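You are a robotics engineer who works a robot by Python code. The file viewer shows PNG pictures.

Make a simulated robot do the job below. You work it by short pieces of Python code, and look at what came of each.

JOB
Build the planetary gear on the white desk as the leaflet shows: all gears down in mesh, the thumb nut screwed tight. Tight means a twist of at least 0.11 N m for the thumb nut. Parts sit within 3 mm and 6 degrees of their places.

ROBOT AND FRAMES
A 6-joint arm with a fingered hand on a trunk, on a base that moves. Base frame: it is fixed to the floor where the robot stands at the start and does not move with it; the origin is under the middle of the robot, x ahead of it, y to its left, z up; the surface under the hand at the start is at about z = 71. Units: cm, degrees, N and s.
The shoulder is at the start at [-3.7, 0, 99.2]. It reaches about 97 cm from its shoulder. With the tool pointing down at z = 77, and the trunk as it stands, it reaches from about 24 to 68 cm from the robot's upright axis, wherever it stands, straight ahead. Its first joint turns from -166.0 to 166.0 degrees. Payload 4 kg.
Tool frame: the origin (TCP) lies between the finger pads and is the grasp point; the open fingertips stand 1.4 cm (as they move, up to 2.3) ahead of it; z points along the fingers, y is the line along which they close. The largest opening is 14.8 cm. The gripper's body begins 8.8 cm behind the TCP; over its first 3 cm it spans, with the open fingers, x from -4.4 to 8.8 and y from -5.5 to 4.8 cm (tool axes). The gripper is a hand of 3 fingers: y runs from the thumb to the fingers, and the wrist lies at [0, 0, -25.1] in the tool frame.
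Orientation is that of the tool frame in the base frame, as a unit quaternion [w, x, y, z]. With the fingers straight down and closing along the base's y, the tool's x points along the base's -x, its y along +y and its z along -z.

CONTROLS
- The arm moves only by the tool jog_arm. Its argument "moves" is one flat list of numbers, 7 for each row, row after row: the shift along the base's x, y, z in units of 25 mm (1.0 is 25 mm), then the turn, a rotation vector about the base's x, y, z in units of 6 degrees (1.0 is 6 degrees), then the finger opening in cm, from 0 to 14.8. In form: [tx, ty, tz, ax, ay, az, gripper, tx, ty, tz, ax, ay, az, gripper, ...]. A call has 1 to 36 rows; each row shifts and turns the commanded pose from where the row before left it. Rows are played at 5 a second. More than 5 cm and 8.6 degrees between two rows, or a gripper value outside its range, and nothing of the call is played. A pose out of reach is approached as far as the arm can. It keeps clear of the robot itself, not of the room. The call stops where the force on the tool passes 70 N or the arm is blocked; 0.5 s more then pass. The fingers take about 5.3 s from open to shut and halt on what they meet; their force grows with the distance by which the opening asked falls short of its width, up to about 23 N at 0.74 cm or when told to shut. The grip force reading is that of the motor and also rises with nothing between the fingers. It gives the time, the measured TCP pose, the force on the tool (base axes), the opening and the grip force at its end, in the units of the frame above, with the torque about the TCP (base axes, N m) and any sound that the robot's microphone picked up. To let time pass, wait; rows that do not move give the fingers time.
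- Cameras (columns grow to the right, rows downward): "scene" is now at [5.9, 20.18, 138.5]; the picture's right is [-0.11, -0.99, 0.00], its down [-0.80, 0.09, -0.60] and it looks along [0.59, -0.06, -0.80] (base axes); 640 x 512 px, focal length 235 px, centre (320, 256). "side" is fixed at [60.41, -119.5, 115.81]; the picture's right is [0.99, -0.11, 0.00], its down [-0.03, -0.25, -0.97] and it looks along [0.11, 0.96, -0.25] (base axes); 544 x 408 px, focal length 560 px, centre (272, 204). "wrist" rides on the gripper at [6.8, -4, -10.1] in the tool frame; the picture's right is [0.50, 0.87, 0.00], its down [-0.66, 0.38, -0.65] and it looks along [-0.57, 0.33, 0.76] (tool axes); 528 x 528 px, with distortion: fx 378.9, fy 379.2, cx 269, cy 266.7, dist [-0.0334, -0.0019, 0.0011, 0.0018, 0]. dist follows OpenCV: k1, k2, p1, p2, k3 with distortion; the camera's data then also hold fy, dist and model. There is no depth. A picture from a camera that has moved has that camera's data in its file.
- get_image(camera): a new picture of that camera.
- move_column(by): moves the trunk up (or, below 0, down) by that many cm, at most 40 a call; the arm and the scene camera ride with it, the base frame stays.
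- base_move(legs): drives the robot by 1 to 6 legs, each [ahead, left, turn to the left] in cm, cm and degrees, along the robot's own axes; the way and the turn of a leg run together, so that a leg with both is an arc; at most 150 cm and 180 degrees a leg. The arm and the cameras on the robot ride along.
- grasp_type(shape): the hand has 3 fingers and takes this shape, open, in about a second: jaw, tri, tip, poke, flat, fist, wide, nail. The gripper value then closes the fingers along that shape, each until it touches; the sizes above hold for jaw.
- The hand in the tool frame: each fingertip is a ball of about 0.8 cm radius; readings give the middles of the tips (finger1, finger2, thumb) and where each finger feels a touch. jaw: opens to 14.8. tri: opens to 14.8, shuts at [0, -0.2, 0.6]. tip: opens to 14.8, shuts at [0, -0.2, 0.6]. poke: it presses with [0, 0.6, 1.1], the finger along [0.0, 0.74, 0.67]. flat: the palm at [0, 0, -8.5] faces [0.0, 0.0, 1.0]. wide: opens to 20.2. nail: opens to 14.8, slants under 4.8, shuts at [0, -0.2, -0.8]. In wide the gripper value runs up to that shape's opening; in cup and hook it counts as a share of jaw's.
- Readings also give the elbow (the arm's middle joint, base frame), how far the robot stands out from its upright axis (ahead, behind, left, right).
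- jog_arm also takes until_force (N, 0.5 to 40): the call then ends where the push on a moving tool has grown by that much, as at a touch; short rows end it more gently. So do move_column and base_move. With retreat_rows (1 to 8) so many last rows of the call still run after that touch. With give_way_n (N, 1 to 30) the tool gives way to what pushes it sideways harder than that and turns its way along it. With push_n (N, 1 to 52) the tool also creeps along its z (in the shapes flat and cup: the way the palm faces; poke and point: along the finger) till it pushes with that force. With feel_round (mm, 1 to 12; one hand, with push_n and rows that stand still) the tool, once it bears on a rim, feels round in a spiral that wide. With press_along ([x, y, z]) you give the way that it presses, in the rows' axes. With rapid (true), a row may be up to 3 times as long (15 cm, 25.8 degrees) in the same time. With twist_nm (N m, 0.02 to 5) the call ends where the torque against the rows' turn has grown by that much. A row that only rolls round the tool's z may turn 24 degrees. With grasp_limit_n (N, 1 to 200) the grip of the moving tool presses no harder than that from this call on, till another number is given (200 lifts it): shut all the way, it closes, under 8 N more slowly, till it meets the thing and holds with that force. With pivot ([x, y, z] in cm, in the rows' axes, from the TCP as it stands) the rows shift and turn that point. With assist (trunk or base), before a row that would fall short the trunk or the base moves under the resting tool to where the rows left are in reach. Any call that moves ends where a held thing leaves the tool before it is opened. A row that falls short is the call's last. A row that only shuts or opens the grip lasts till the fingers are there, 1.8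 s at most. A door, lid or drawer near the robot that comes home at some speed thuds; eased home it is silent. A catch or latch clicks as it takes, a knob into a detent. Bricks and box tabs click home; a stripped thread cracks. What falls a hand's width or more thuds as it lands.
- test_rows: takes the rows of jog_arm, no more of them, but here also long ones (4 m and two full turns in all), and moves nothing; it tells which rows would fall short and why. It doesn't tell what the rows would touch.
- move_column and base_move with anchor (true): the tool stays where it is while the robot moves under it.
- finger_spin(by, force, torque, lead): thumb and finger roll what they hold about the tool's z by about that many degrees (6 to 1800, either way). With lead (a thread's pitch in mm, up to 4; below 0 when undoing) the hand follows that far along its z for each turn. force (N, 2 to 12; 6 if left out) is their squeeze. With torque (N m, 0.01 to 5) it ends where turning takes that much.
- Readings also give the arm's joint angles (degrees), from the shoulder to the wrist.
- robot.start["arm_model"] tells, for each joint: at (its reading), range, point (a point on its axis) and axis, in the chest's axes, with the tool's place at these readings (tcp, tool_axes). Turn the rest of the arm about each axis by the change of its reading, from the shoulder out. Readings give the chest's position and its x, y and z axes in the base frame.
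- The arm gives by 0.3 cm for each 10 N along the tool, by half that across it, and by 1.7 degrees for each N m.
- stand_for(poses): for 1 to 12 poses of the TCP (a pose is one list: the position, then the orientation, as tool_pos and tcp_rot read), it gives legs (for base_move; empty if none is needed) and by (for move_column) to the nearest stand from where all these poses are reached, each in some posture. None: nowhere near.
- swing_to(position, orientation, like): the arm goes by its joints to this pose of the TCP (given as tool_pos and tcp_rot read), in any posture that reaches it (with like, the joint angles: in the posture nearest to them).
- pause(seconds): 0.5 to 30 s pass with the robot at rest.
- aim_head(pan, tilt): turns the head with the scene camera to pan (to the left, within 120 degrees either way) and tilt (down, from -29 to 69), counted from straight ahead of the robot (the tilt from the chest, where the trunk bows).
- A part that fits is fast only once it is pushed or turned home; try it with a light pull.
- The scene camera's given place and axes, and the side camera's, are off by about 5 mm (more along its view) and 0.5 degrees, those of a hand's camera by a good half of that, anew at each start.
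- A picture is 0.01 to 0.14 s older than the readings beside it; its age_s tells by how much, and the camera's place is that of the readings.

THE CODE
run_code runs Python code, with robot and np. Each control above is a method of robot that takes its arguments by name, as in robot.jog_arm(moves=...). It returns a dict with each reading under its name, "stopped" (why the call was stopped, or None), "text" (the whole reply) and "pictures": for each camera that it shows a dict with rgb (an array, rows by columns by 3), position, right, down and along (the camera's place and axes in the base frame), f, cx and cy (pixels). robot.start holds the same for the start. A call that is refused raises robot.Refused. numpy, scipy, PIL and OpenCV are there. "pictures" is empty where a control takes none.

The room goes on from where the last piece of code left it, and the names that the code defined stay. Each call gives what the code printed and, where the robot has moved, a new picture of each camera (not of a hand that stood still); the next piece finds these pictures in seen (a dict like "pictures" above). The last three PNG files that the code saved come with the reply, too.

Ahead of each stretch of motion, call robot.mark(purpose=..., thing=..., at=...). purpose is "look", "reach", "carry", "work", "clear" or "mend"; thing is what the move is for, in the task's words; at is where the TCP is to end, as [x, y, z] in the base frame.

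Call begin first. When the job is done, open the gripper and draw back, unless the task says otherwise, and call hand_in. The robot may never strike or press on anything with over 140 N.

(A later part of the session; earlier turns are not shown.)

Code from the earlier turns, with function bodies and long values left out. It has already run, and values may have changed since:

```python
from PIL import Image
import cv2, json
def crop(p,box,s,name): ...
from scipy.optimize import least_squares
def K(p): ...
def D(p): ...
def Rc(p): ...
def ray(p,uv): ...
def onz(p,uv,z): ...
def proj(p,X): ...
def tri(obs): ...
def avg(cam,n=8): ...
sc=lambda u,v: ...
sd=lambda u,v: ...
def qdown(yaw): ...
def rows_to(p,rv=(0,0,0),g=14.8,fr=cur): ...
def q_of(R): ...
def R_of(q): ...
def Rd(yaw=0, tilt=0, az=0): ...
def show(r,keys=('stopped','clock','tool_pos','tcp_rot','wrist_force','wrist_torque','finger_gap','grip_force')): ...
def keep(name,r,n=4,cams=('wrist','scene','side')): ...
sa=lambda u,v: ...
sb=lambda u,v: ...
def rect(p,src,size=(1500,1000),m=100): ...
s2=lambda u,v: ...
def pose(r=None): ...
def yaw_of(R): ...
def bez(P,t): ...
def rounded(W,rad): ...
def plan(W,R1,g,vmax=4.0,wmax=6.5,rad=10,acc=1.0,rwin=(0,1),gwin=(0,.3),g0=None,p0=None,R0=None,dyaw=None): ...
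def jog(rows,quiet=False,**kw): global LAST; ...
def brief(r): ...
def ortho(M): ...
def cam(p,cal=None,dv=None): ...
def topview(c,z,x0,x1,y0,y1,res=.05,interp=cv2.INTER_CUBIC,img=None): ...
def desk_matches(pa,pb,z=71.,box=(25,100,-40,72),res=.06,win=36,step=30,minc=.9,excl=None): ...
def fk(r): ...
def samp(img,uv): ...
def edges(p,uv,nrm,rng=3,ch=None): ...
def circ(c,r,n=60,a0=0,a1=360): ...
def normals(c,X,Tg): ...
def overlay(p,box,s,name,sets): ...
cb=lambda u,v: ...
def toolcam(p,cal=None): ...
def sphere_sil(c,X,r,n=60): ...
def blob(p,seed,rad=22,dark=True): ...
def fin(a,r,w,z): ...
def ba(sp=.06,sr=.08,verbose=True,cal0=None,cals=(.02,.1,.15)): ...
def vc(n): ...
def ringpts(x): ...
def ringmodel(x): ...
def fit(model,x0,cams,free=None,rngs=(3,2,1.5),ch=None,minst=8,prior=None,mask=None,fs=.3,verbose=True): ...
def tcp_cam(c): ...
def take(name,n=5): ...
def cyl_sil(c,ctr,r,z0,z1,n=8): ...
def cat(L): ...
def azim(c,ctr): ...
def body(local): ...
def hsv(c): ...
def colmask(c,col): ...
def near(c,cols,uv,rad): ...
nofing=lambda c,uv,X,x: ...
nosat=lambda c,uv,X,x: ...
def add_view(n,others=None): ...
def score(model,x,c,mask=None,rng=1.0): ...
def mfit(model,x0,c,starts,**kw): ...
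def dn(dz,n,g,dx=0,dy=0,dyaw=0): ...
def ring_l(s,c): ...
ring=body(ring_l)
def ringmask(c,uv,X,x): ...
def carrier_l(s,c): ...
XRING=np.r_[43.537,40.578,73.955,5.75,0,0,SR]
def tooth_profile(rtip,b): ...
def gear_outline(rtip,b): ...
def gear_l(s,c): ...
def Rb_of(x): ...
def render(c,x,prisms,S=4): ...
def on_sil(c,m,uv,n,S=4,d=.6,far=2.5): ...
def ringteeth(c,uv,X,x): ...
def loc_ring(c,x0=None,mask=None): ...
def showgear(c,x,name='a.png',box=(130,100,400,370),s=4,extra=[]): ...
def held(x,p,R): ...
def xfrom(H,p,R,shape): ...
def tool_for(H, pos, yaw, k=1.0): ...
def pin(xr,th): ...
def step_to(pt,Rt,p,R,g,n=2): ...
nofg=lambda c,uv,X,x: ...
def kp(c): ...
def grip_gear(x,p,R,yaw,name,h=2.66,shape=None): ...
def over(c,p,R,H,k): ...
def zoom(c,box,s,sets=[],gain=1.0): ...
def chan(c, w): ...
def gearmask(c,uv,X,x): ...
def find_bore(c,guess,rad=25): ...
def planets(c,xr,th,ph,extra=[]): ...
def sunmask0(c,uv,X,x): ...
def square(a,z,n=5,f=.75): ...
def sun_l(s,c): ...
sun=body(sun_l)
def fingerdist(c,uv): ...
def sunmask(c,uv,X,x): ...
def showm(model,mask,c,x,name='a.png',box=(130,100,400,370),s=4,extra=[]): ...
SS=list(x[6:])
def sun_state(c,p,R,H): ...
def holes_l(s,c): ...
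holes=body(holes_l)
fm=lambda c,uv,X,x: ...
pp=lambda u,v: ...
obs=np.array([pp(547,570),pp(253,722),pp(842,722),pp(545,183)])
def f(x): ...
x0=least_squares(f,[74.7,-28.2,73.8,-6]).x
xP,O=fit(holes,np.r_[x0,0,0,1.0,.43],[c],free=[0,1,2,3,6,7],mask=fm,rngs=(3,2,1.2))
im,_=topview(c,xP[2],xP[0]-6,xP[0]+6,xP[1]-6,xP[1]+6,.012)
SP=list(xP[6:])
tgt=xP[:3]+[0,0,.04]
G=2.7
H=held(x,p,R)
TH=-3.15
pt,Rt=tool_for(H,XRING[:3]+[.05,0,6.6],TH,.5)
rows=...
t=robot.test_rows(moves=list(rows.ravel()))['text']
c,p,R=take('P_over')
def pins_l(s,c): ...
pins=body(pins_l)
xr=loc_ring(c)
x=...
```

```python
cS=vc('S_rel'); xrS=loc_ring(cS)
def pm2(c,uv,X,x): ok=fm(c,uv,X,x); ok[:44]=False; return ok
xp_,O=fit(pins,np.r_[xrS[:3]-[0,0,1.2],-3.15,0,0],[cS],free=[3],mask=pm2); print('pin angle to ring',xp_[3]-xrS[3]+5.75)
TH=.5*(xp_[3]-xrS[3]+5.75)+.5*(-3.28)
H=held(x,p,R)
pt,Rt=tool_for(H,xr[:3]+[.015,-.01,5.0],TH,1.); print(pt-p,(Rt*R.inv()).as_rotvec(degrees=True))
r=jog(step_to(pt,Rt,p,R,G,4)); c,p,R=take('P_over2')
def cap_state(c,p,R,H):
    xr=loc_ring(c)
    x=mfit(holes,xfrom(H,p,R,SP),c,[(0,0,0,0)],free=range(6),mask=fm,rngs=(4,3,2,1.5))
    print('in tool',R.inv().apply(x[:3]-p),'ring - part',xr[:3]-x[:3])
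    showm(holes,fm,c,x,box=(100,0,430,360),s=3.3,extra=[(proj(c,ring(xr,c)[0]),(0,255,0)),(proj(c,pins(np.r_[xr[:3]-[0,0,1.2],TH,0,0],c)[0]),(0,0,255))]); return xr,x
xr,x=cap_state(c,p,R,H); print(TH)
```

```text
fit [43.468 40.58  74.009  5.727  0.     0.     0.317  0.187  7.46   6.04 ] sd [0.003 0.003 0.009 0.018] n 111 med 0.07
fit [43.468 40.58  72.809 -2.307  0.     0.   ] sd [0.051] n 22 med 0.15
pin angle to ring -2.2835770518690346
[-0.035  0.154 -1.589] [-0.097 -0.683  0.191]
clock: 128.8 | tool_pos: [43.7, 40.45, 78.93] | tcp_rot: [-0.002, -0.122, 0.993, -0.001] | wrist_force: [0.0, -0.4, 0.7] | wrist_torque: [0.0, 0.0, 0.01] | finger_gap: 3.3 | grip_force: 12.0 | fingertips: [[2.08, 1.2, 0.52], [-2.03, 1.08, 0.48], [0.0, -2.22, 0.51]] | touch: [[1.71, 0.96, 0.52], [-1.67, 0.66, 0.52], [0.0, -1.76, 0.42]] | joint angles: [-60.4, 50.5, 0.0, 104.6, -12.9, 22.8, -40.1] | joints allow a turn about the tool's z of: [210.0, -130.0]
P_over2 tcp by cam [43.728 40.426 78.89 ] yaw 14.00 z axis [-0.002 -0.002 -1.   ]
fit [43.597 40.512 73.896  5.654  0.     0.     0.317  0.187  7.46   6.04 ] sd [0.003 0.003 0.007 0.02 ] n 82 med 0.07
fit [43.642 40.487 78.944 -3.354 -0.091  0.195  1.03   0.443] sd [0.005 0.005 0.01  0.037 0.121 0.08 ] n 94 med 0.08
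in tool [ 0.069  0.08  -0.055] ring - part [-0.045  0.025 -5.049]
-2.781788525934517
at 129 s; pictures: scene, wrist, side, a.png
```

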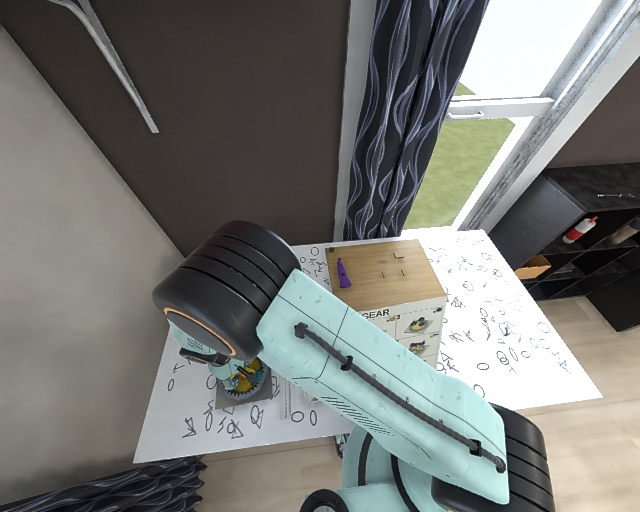

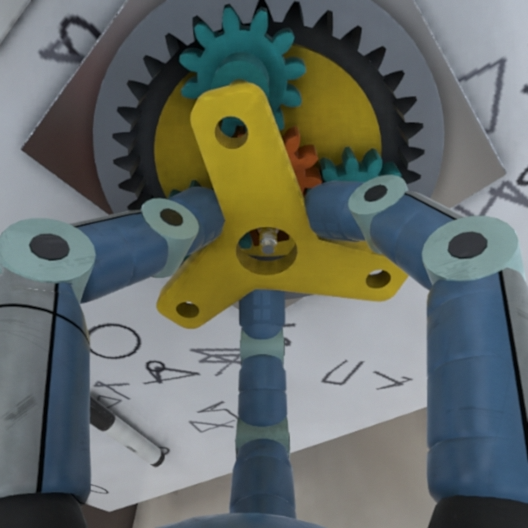

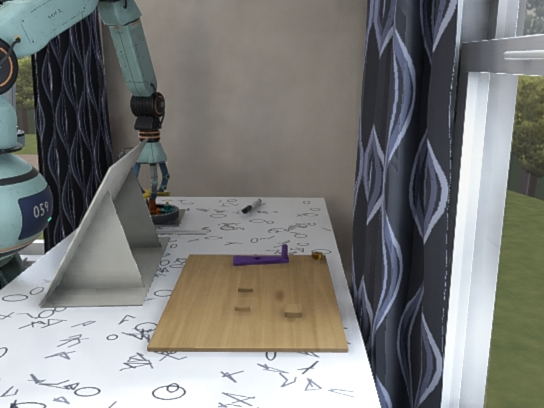

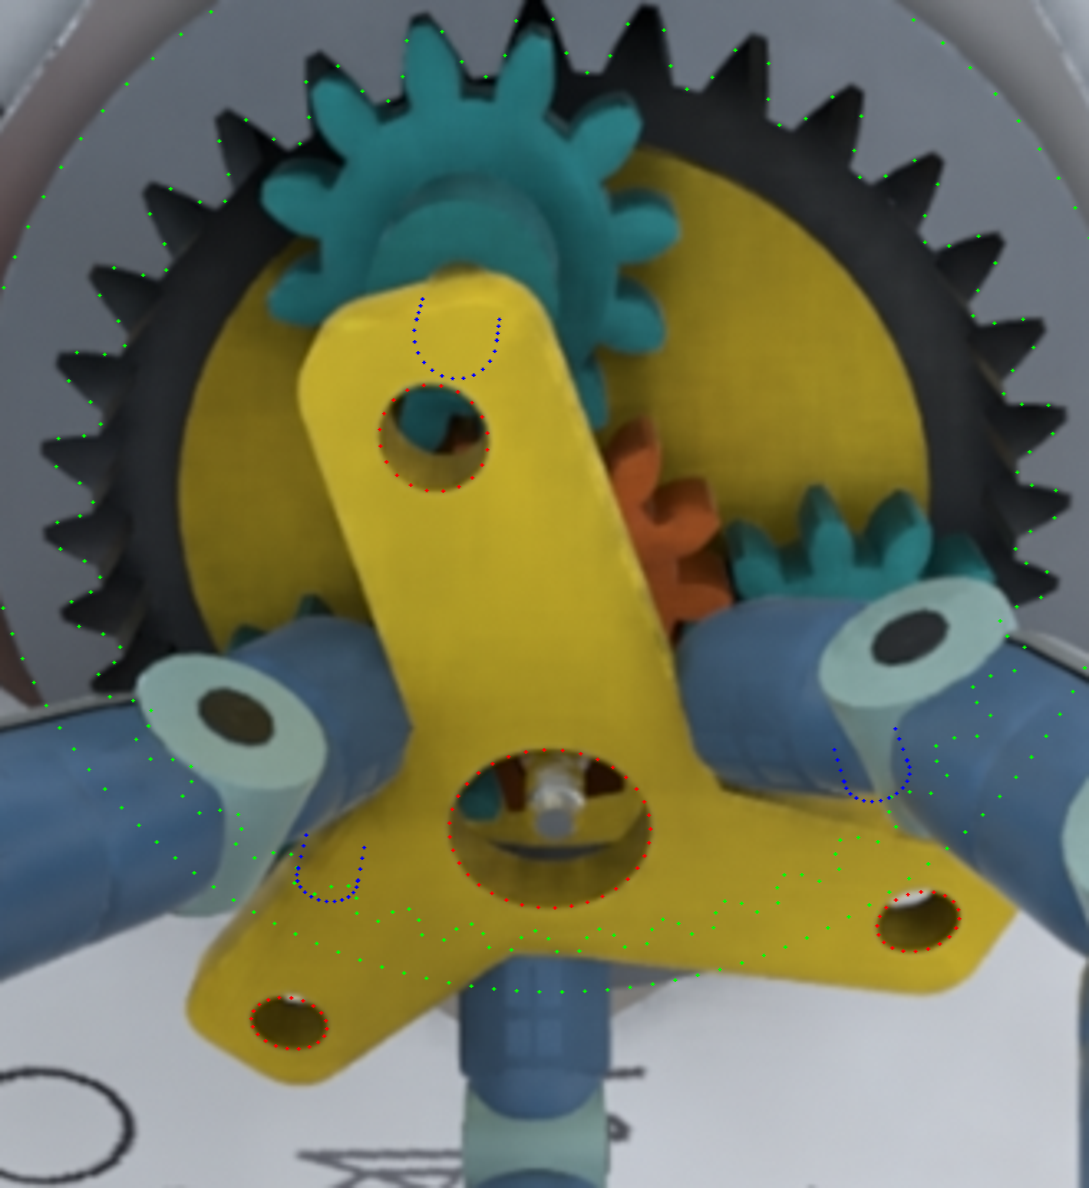

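```python
H=held(x,p,R)
r=jog(dn(.2,1,G,dx=-.06,dy=.03,dyaw=.6)+dn(2.7,12,G),until_force=4)
c,p,R=take('P_in'); xr,x=cap_state(c,p,R,H)
```

```text
clock: 131.6 | tool_pos: [43.72, 40.57, 76.08] | tcp_rot: [-0.001, -0.126, 0.992, -0.001] | wrist_force: [-0.1, -1.0, 2.3] | wrist_torque: [-0.01, 0.01, 0.02] | finger_gap: 3.31 | grip_force: 11.9 | fingertips: [[2.08, 1.2, 0.52], [-2.03, 1.08, 0.48], [0.0, -2.22, 0.51]] | touch: [[1.68, 0.9, 0.53], [-1.73, 0.73, 0.55], [-0.02, -1.74, 0.47]] | joint angles: [-60.2, 54.4, 0.0, 102.9, -14.2, 20.7, -39.4] | joints allow a turn about the tool's z of: [210.0, -130.0]
P_in tcp by cam [43.622 40.644 76.094] yaw 14.63 z axis [-0.003 -0.002 -1.   ]
fit [43.452 40.636 73.871  5.763  0.     0.     0.317  0.187  7.46   6.04 ] sd [0.002 0.002 0.005 0.016] n 91 med 0.07
fit [43.513 40.674 76.176 -2.8   -0.76   0.594  1.03   0.443] sd [0.008 0.007 0.014 0.049 0.151 0.107] n 75 med 0.17
in tool [ 0.098  0.057 -0.081] ring - part [-0.061 -0.038 -2.305]
at 132 s; pictures: scene, wrist, side, a.png
```

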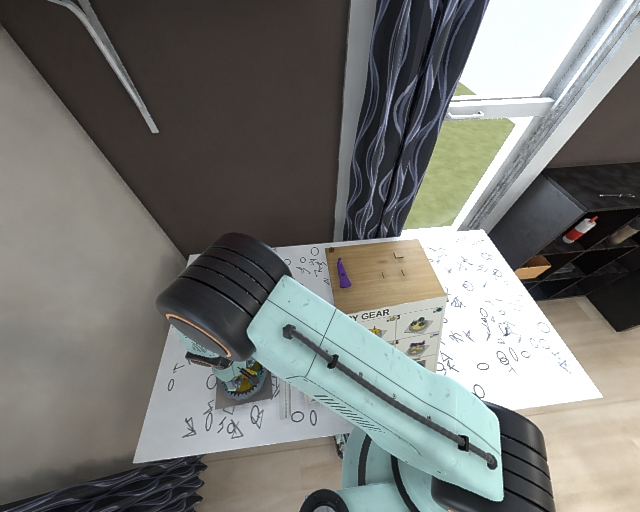

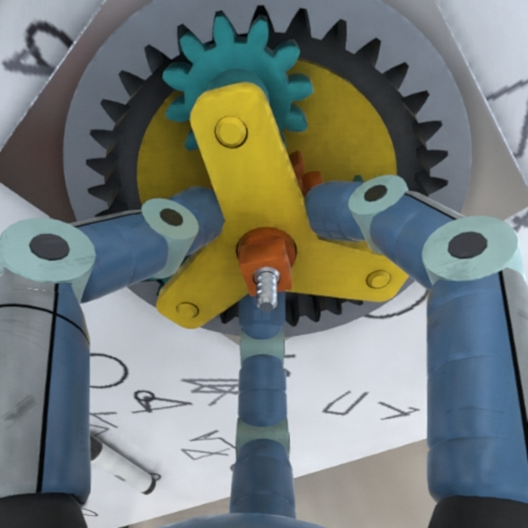

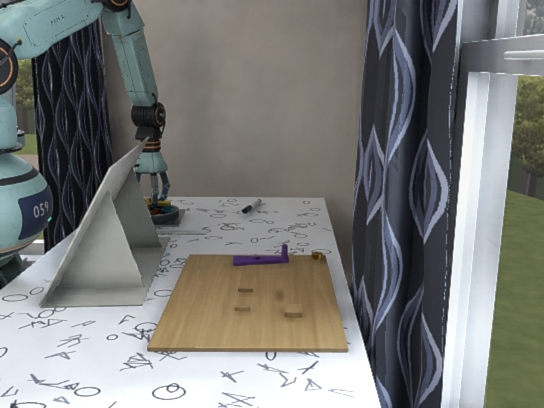

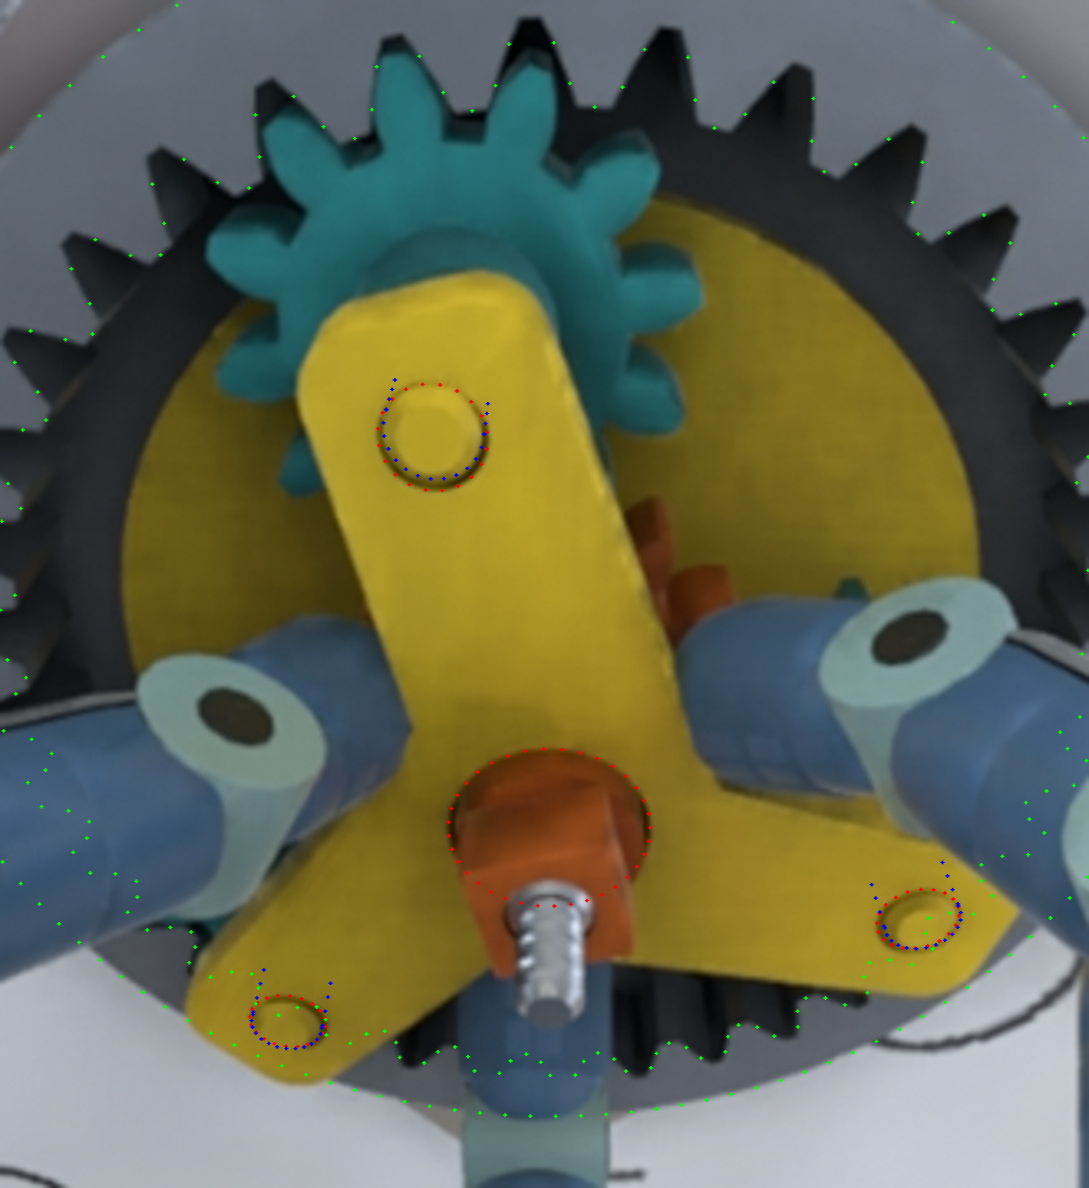

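```python
robot.mark(purpose='clear',thing='yellow three-armed carrier cap',at=[43.7,40.6,83.5])
rows,Pn=plan([p+[0,0,7.3]],Rd(yaw_of(R)),4.6,vmax=3,acc=.7,p0=p,R0=R)
r=jog(np.vstack([[0,0,0,0,0,0,4.6],rows]))
c,p,R=take('P_rel'); crop(c,(110,0,430,270),3.5,'b.png')
c_lo=vc('car_lo'); c_hi=vc('car_hi'); c_s=vc('S_pre')
hc,e=tri([(c_lo,(387,367)),(c_hi,(351.3,246.3)),(c_s,(152,299))]); print(hc,e)
ims=[]
for k in (c_hi,c_lo):
    im,_=topview(k,hc[2],hc[0]-7,hc[0]+8,hc[1]-4,hc[1]+4,.015)
    for j in range(0,16):
        q=int(j/.015); cv2.line(im,(q,0),(q,999),(170,170,170),1); cv2.line(im,(0,q),(999,q),(170,170,170),1)
    ims.append(im)
Image.fromarray(np.hstack(ims)).save('a.png')
```

```text
clock: 134.3 | tool_pos: [43.57, 40.57, 83.31] | tcp_rot: [0.001, -0.127, 0.992, 0.001] | wrist_force: [-0.2, 0.1, 0.8] | wrist_torque: [-0.01, -0.02, -0.01] | finger_gap: 4.75 | grip_force: 0.0 | fingertips: [[2.66, 1.62, 0.65], [-2.72, 1.58, 0.67], [-0.01, -3.05, 0.5]] | joint angles: [-61.0, 44.7, 0.0, 106.3, -11.2, 26.7, -41.8] | joints allow a turn about the tool's z of: [210.0, -130.0]
P_rel tcp by cam [43.731 40.639 83.333] yaw 14.56 z axis [ 0.    -0.001 -1.   ]
[70.343 -1.118 72.894] [array([-0.5,  0.2]), array([ 0.1, -0.7]), array([0.3, 0.8])]
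at 134 s; pictures: scene, wrist, side, b.png, a.png
```

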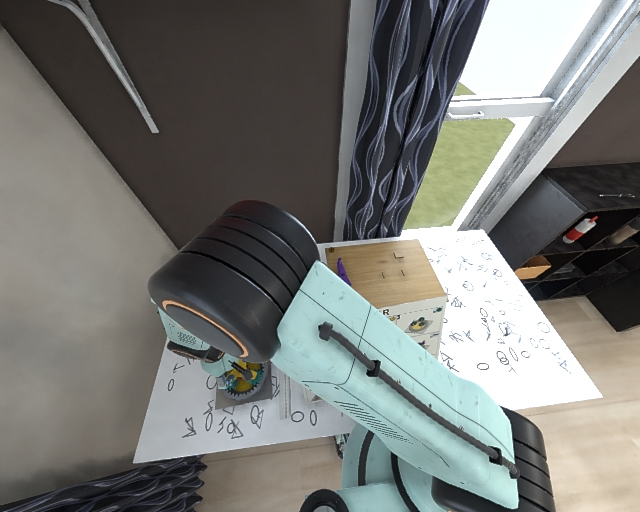

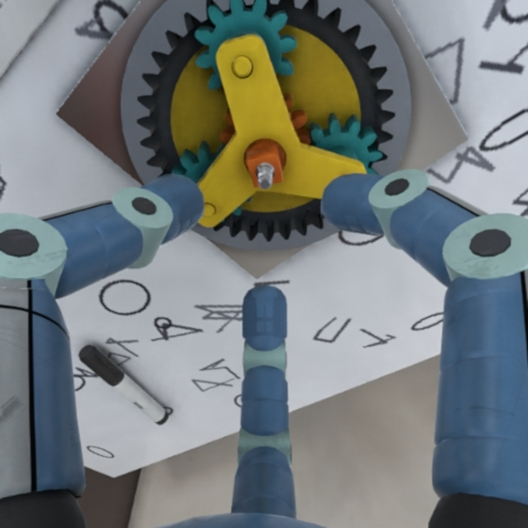

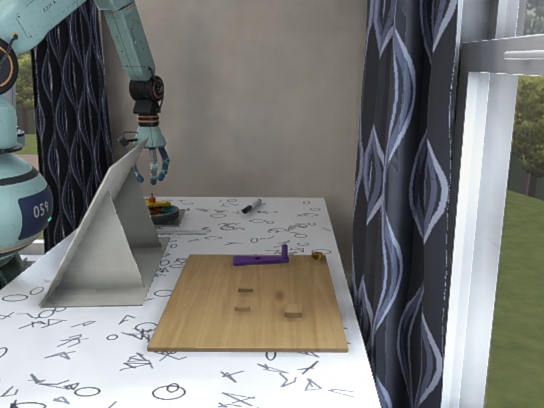

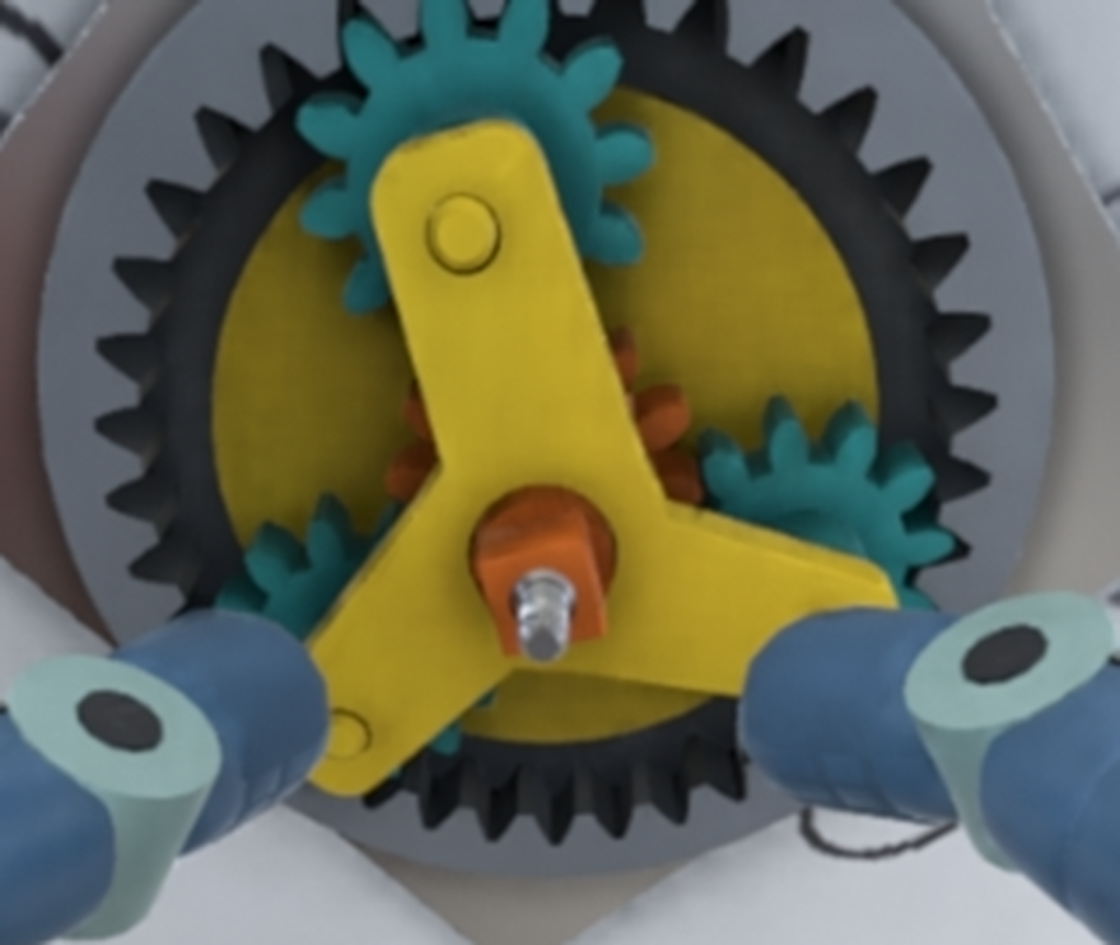

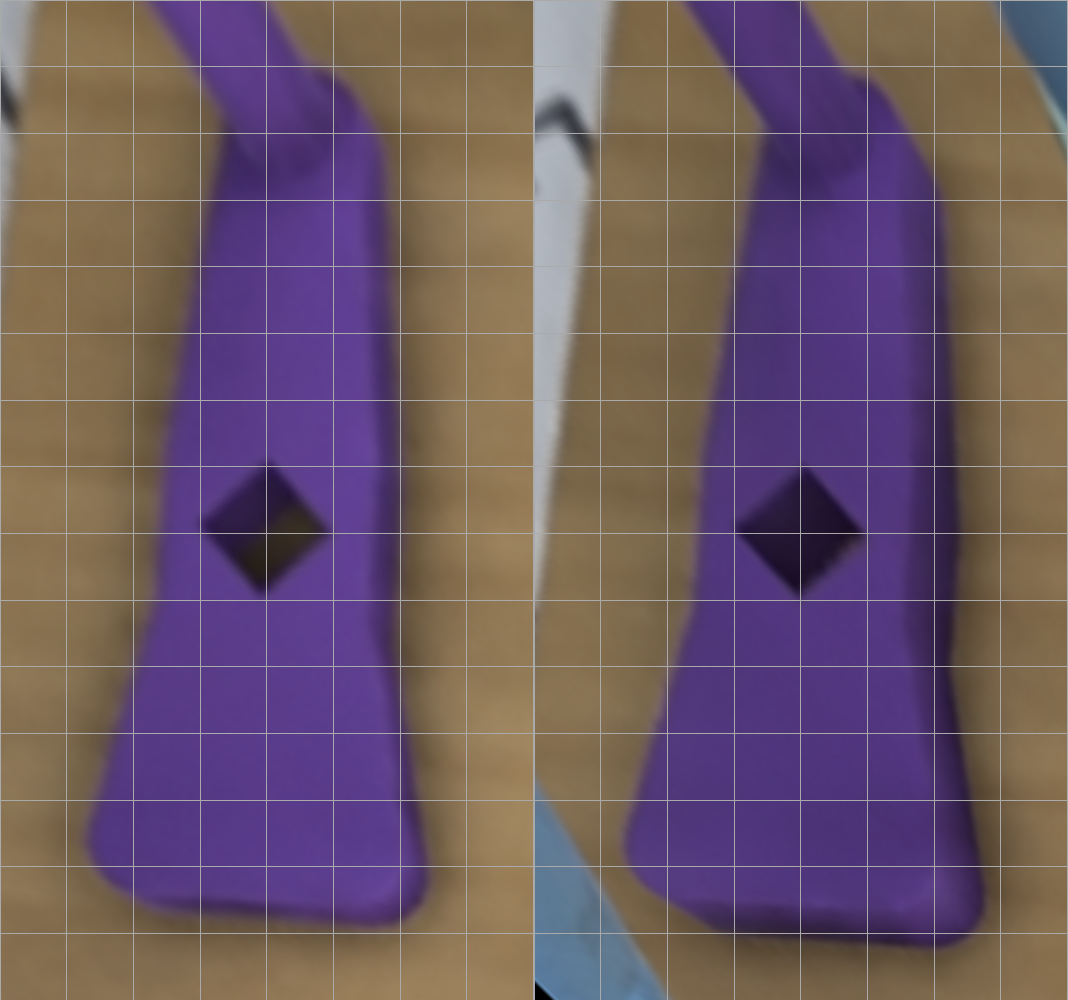

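```python
def crank_poly(s):
    a,w,wf,wt,xe,t=s
    up=[(6.4,wf-.1),(5.5,wf),(1.2,w),(-1.2,w),(-4.5,wt),(xe+.6,wt+.06),(xe+.15,wt-.15),(xe,wt-.55)]
    return np.array([(x,y,0) for x,y in up]+[(x,-y,0) for x,y in up[::-1]])
def seg(a,b,n,m=.08):
    a=np.array(a,float);b=np.array(b,float); t=np.linspace(m,1-m,n)[:,None]; return a+(b-a)*t,np.tile((b-a)/np.linalg.norm(b-a),(n,1))
def crank_l(s,c):
    o=crank_poly(s); L=[square(s[0],0,7,.7)]
    for z in (0,-s[5]):
        for i,n in ((1,14),(2,8),(3,12),(7,12),(11,12),(12,8),(13,14)): L.append(seg(o[i]+[0,0,z],o[i+1]+[0,0,z],n))
    return cat(L)
crank=body(crank_l)
def crankmask(c,uv,X,x):
    s=x[6:]; m=render(c,x,[(crank_poly(s),-s[5],0),(circ((6,0,0),.78,20)[0],0,3.)])
    n=normals(c,*crank(x,c))[1]; ok=on_sil(c,m,uv,n); ok[:28]=True
    return ok&(fingerdist(c,uv)>3.5)
cs=[c_hi,c_lo,c_s]
xK,O=fit(crank,np.r_[hc,-3,0,0,.7,1.6,1.05,2.35,-5.6,.9],cs,free=[0,1,2,3,6,7,8,9,10,11],mask=crankmask,rngs=(4,3,2,1.5))
SK=list(xK[6:])
for k in cs: fit(crank,xK,[k],free=[0,1,3,6,7,11],mask=crankmask,rngs=(2,1.5))
showm(crank,crankmask,c_lo,xK,box=(300,270,500,470),s=5)
xr=loc_ring(c)
def sqm(c,uv,X,x): ok=np.zeros(len(uv),bool); ok[40:60]=True; return ok
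for n in ('P_in','P_rel'):
    k=vc(n); xq=loc_ring(k); xs_,O=fit(sun,np.r_[xq[:3]-[0,0,1.12],12.4,0,0,SS],[k],free=[0,1,3,12],mask=sqm); print('square',xs_[3]-xq[3]+5.75,xs_[:2]-xq[:2])
```

```text
fit [70.423 -1.078 72.837 -3.801  0.     0.     0.708  1.582  1.068  2.339 -5.585  0.861] sd [0.007 0.004 0.006 0.042 0.003 0.004 0.007 0.007 0.009 0.01 ] n 312 med 0.17
fit [70.461 -1.057 72.837 -3.676  0.     0.     0.712  1.588  1.068  2.339 -5.585  0.864] sd [0.007 0.005 0.07  0.005 0.009 0.022] n 108 med 0.07
fit [70.425 -1.073 72.837 -3.742  0.     0.     0.705  1.571  1.068  2.339 -5.585  0.879] sd [0.007 0.005 0.062 0.005 0.008 0.012] n 108 med 0.10
fit [70.403 -1.083 72.837 -3.961  0.     0.     0.712  1.58   1.068  2.339 -5.585  0.838] sd [0.007 0.003 0.07  0.005 0.005 0.018] n 95 med 0.14
fit [43.619 40.546 73.948  5.728  0.     0.     0.317  0.187  7.46   6.04 ] sd [0.003 0.003 0.009 0.019] n 112 med 0.10
fit [43.452 40.636 73.871  5.763  0.     0.     0.317  0.187  7.46   6.04 ] sd [0.002 0.002 0.005 0.016] n 91 med 0.07
fit [43.403 40.594 72.751 12.27   0.     0.     2.361  0.045  1.152  0.952  3.867  0.416  0.702  4.822] sd [0.006 0.008 0.647 0.004] n 15 med 0.32
square 12.257272639086699 [-0.05  -0.041]
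fit [43.619 40.546 73.948  5.728  0.     0.     0.317  0.187  7.46   6.04 ] sd [0.003 0.003 0.009 0.019] n 112 med 0.10
fit [43.568 40.531 72.828 13.123  0.     0.     2.361  0.045  1.152  0.952  3.867  0.416  0.733  4.822] sd [0.007 0.008 0.657 0.005] n 17 med 0.13
square 13.144701807893252 [-0.051 -0.015]
at 134 s; pictures: a.png
```

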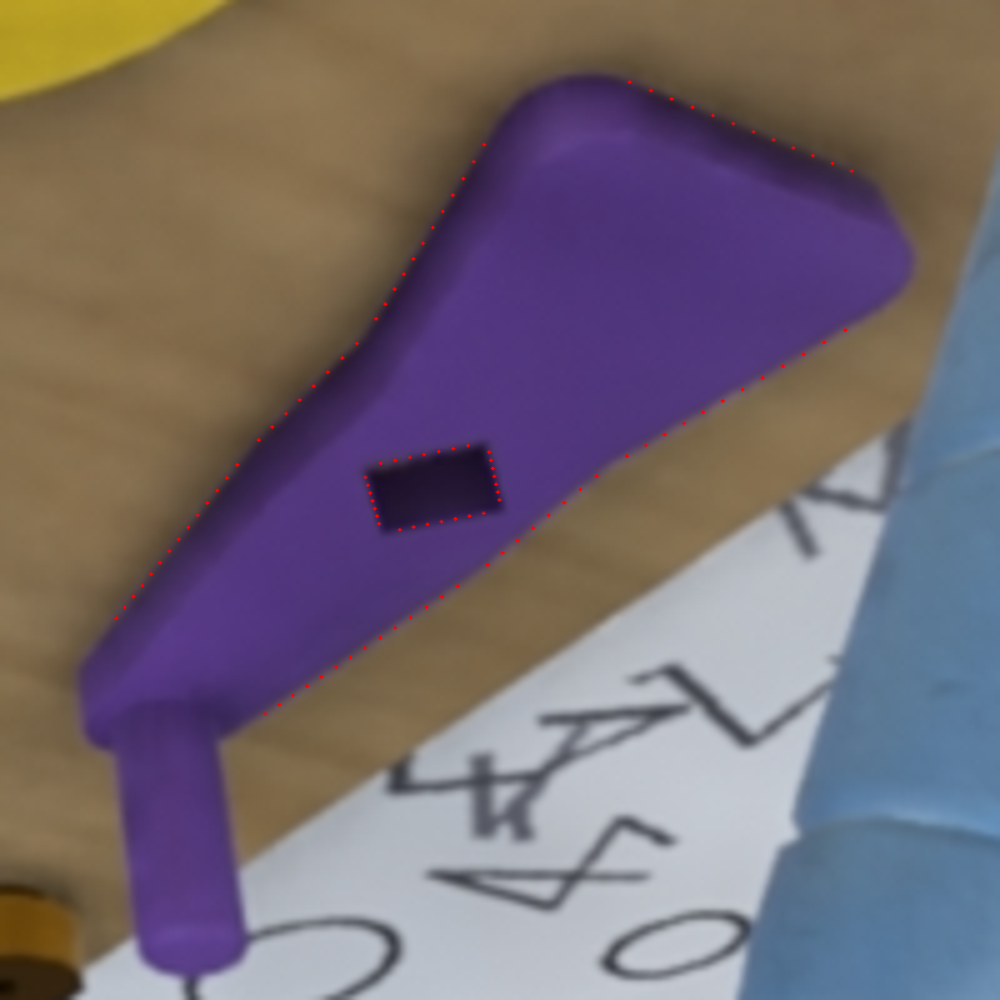

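```python
def tailpt(x): return x[:3]-3.4*np.array([np.cos(np.radians(x[3])),np.sin(np.radians(x[3])),0])
g=tailpt(xK)
robot.mark(purpose='reach',thing='purple crank',at=[g[0],g[1],73.35])
rows,Pn=plan([(64,39.5,85.5),(g[0],g[1],83),(g[0],g[1],75.2)],Rd(26.2),5.8,vmax=4,acc=.9,rad=[15,6],p0=p,R0=R)
t=robot.test_rows(moves=list(rows.ravel()))['text']; print(len(rows),t); assert t.startswith('every')
r=jog(rows); c,p,R=take('K_pre')
x=mfit(crank,xK,c,[(f_,e,0,0) for e in (-.1,0,.1) for f_ in (-.1,0,.1)],free=range(4),mask=crankmask,rngs=(5,4,3,2,1.5))
showm(crank,crankmask,c,x,box=(0,80,430,400),s=3)
print(tailpt(x)-p)
```

```text
21 every row is in reach
fingertips at the last pose, as now bent (base frame): [[63.8, -0.7, 74.6], [68.7, 1.7, 74.6], [68.3, -3.7, 74.6]]
clock: 138.9 | tool_pos: [66.98, -0.86, 75.01] | tcp_rot: [0.004, -0.225, 0.974, 0.0] | wrist_force: [0.3, 0.5, 0.9] | wrist_torque: [0.0, 0.0, 0.01] | finger_gap: 5.9 | grip_force: 0.1 | fingertips: [[3.18, 1.8, 0.61], [-3.16, 1.81, 0.66], [-0.02, -3.65, 0.53]] | joint angles: [-5.4, 55.3, 0.0, 94.7, -0.8, 24.0, -118.0] | joints allow a turn about the tool's z of: [290.0, -50.0]
K_pre tcp by cam [66.989 -0.847 75.027] yaw 25.85 z axis [ 0.005  0.003 -1.   ]
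fit [70.498 -0.968 72.877 -3.771  0.     0.     0.708  1.582  1.068  2.339 -5.585  0.861] sd [0.005 0.006 0.01  0.049] n 87 med 0.09
[ 0.116  0.102 -2.15 ]
at 139 s; pictures: scene, wrist, side, a.png
```

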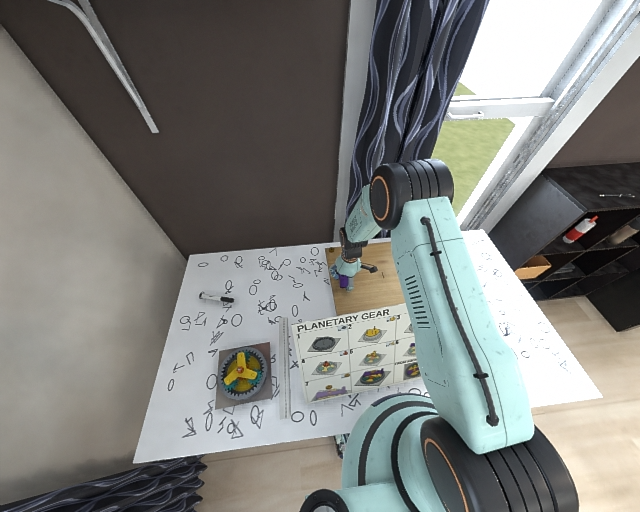

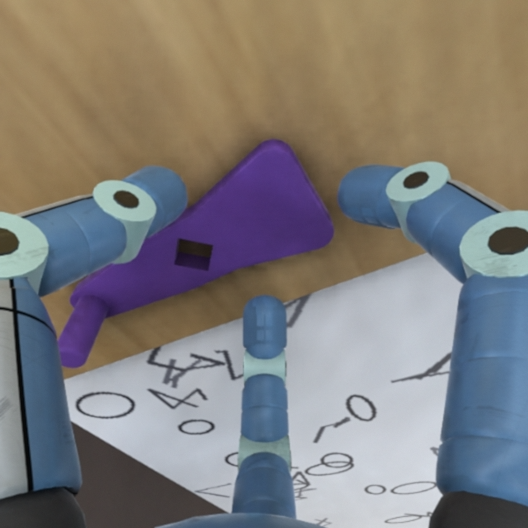

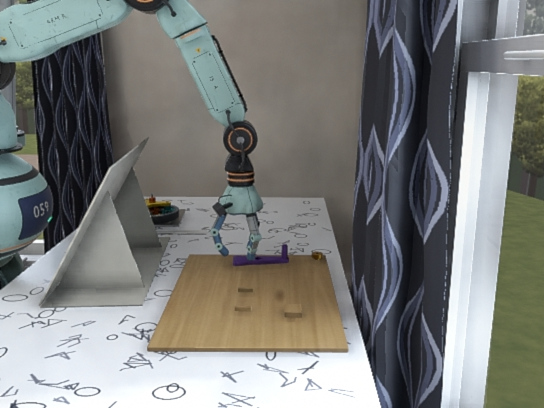

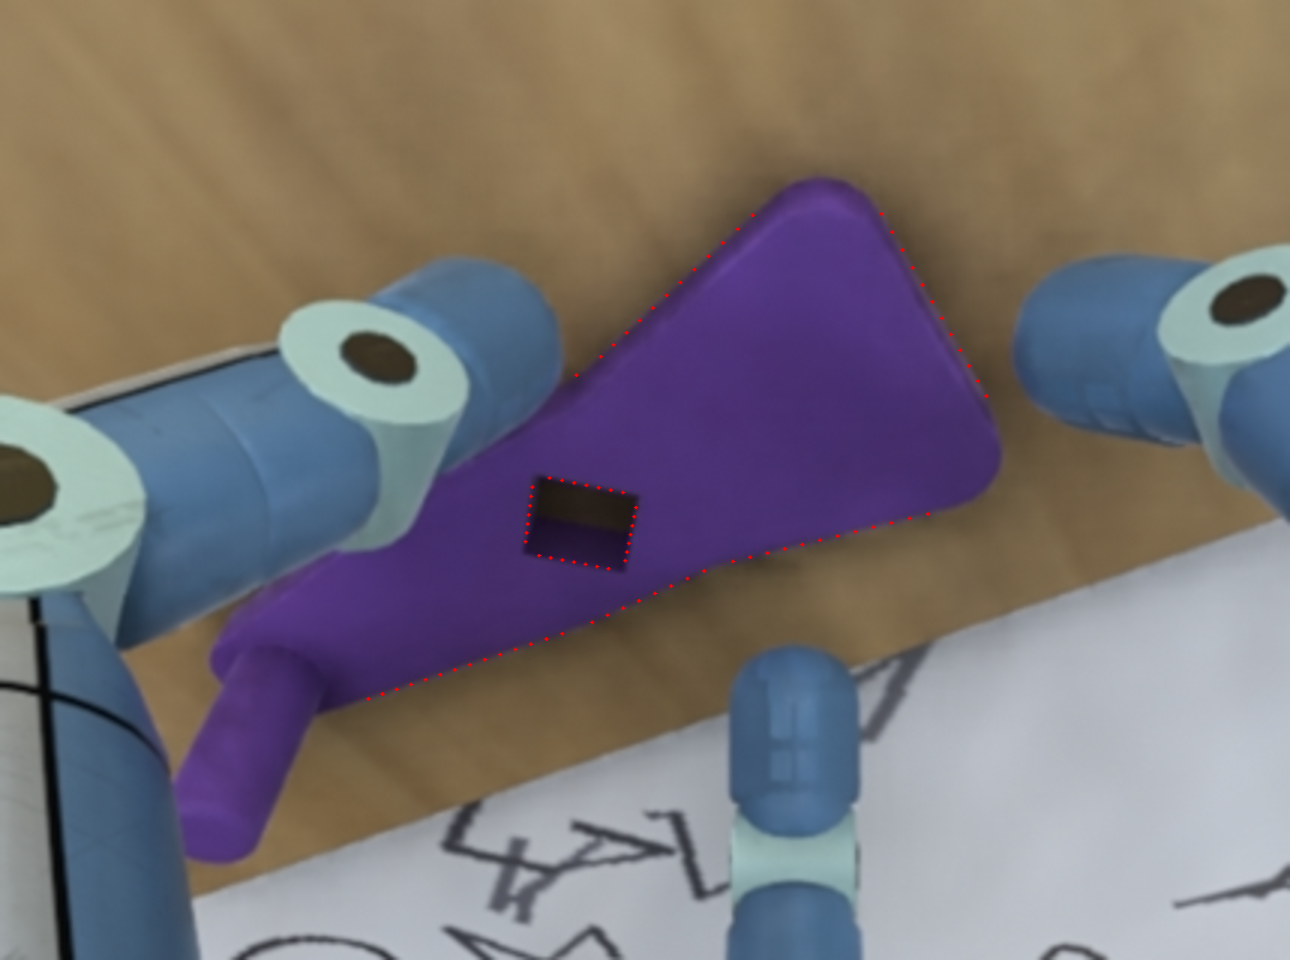

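```python
xKp=x.copy(); g=tailpt(x)
rows=step_to(g+[0,0,1.2],Rd(26.2),p,R,5.4,2)+dn(.9,5,5.4)
r=jog(rows,until_force=2.5)
G=3.6
r=jog([[0,0,0,0,0,0,G]]*2,grasp_limit_n=12); c,p,R=take('K_grip')
x=mfit(crank,xKp,c,[(f_,e,0,0) for e in (-.15,0,.15) for f_ in (-.15,0,.15)],free=range(6),mask=crankmask,rngs=(5,4,3,2,1.5))
showm(crank,crankmask,c,x,box=(0,100,430,420),s=3); print('in tool',R.inv().apply(x[:3]-p))
```

```text
clock: 141.1 | tool_pos: [67.26, -0.88, 73.37] | tcp_rot: [-0.002, -0.228, 0.974, 0.0] | wrist_force: [-0.2, -0.4, 1.0] | wrist_torque: [0.0, 0.01, -0.02] | finger_gap: 5.35 | grip_force: 0.2 | fingertips: [[2.96, 1.64, 0.69], [-3.03, 1.69, 0.57], [-0.04, -3.45, 0.63]] | touch: [[2.99, 1.65, 1.5], [-3.07, 1.52, 1.5], [-0.23, -3.67, 1.48]] | joint angles: [-5.6, 57.8, 0.0, 92.5, -1.4, 24.2, -117.7] | joints allow a turn about the tool's z of: [290.0, -50.0] | stopped in row 7: the force on the tool changed by as much as was asked; the commanded pose now lies on the row's line, as far along as the tool got
clock: 142.3 | tool_pos: [67.26, -0.89, 73.36] | tcp_rot: [-0.002, -0.228, 0.974, 0.0] | wrist_force: [-0.1, 0.4, -0.1] | mean force: [0.03, 0.23, 0.2] | wrist_torque: [0.04, -0.02, -0.05] | finger_gap: 4.13 | grip_force: 11.8 | fingertips: [[2.4, 1.37, 0.53], [-2.42, 1.37, 0.54], [0.01, -2.61, 0.49]] | touch: [[1.89, 1.15, 0.52], [-1.95, 1.02, 0.48], [-0.19, -2.14, 0.46]] | joint angles: [-5.6, 57.8, 0.0, 92.5, -1.5, 24.2, -117.6] | joints allow a turn about the tool's z of: [290.0, -50.0]
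K_grip tcp by cam [67.116 -0.863 73.494] yaw 26.33 z axis [-0.002 -0.001 -1.   ]
fit [70.492 -1.041 73.076 -3.74  -0.011  0.337  0.708  1.582  1.068  2.339 -5.585  0.861] sd [0.009 0.008 0.014 0.126 0.224 0.181] n 65 med 0.11
in tool [-2.948 -1.657  0.41 ]
at 142 s; pictures: scene, wrist, side, a.png
```

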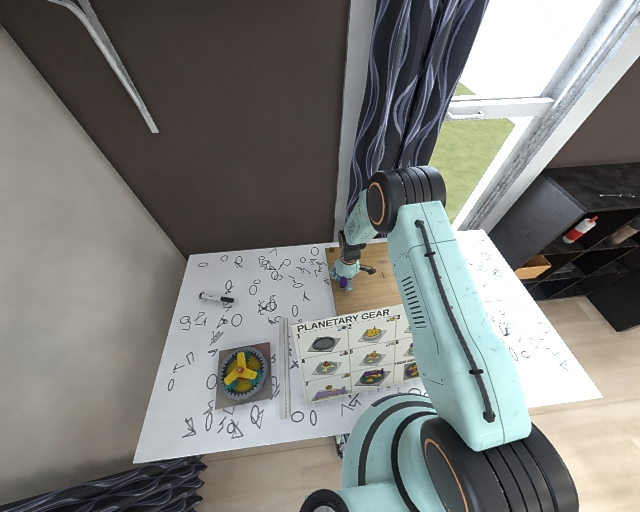

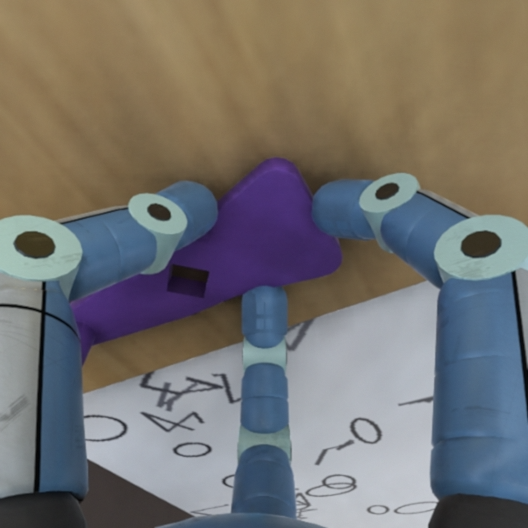

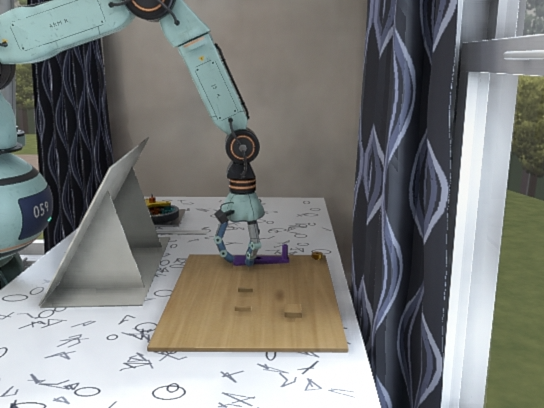

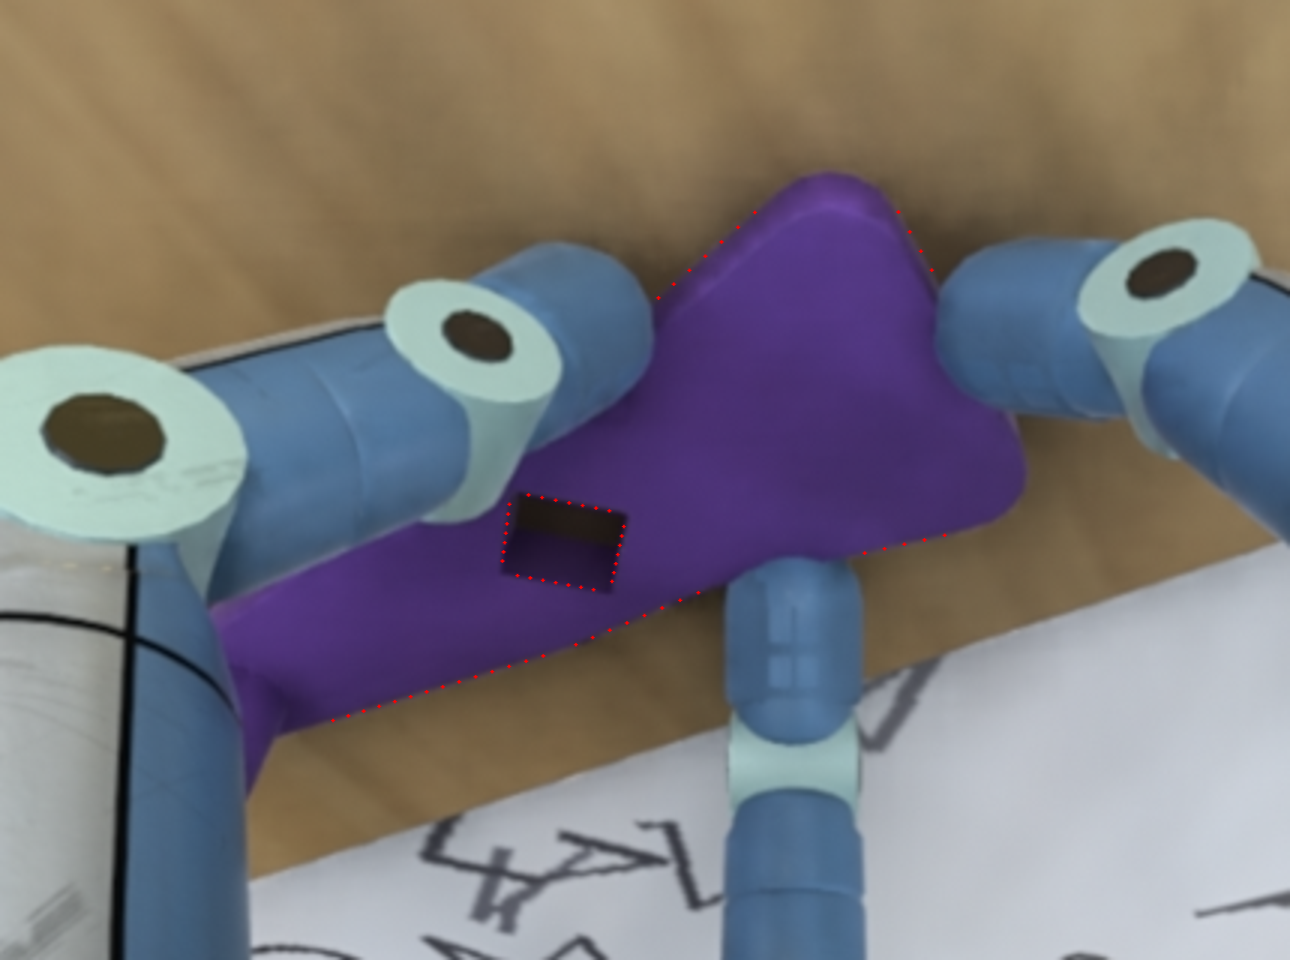

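```python
H=held(x,p,R); KY=12.4-90
pt,Rt=tool_for(H,XRING[:3]+[.05,0,6.5],KY,.5)
robot.mark(purpose='carry',thing='purple crank',at=list(pt-[0,0,2.85]))
rows,Pn=plan([(p[0],p[1],84),(64,41,85),(pt[0],pt[1],84.5),pt],Rt,G,vmax=3.6,acc=.55,rad=[4.5,14,2.5],p0=p,R0=R,rwin=(.1,.92))
t=robot.test_rows(moves=list(rows.ravel()))['text']; print(len(rows),pt,yaw_of(Rt),t); assert t.startswith('every')
r=jog(rows); c,p,R=take('K_over')
def crank_state(c,p,R,H):
    xr=loc_ring(c)
    x=mfit(crank,xfrom(H,p,R,SK),c,[(0,0,z,0) for z in (0,-.1,.1)],free=range(6),mask=crankmask,rngs=(4,3,2,1.5))
    print('in tool',R.inv().apply(x[:3]-p),'ring - part',xr[:3]-x[:3])
    uv=proj(c,sun(np.r_[xr[:3]-[0,0,1.12],12.4,0,0,SS],c)[0][:60])
    showm(crank,crankmask,c,x,box=(0,30,430,380),s=3,extra=[(proj(c,ring(xr,c)[0]),(0,255,0)),(uv,(0,255,255))]); return xr,x
xr,x=crank_state(c,p,R,H)
```

```text
27 [42.819 43.872 80.859] -47.53166346713116 every row is in reach
fingertips at the last pose, as now bent (base frame): [[42.2, 46.6, 80.3], [45.4, 43.1, 80.3], [40.8, 42.1, 80.3]]
clock: 148.0 | tool_pos: [42.75, 43.78, 80.76] | tcp_rot: [-0.003, 0.399, 0.917, -0.003] | wrist_force: [0.2, 0.7, -0.5] | wrist_torque: [0.0, -0.03, 0.01] | finger_gap: 4.14 | grip_force: 12.1 | fingertips: [[2.3, 1.37, 0.45], [-2.42, 1.37, 0.54], [0.01, -2.61, 0.49]] | touch: [[1.92, 1.03, 0.48], [-2.12, 1.0, 0.53], [-0.15, -2.16, 0.59]] | joint angles: [-63.6, 50.1, 0.0, 100.5, -10.5, 27.6, 21.7] | joints allow a turn about the tool's z of: [150.0, -190.0]
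K_over tcp by cam [42.692 43.883 80.855] yaw -46.96 z axis [-0.008 -0.003 -1.   ]
fit [43.454 40.575 73.952  5.851  0.     0.     0.317  0.187  7.46   6.04 ] sd [0.005 0.007 0.014 0.045] n 54 med 0.08
fit [ 43.466  40.582  80.414 -77.208   0.935   1.146   0.708   1.582   1.068   2.339  -5.585   0.861] sd [0.009 0.007 0.014 0.12  0.161 0.265] n 65 med 0.11
in tool [-2.943 -1.684  0.445] ring - part [-0.013 -0.006 -6.462]
at 148 s; pictures: scene, wrist, side, a.png
```

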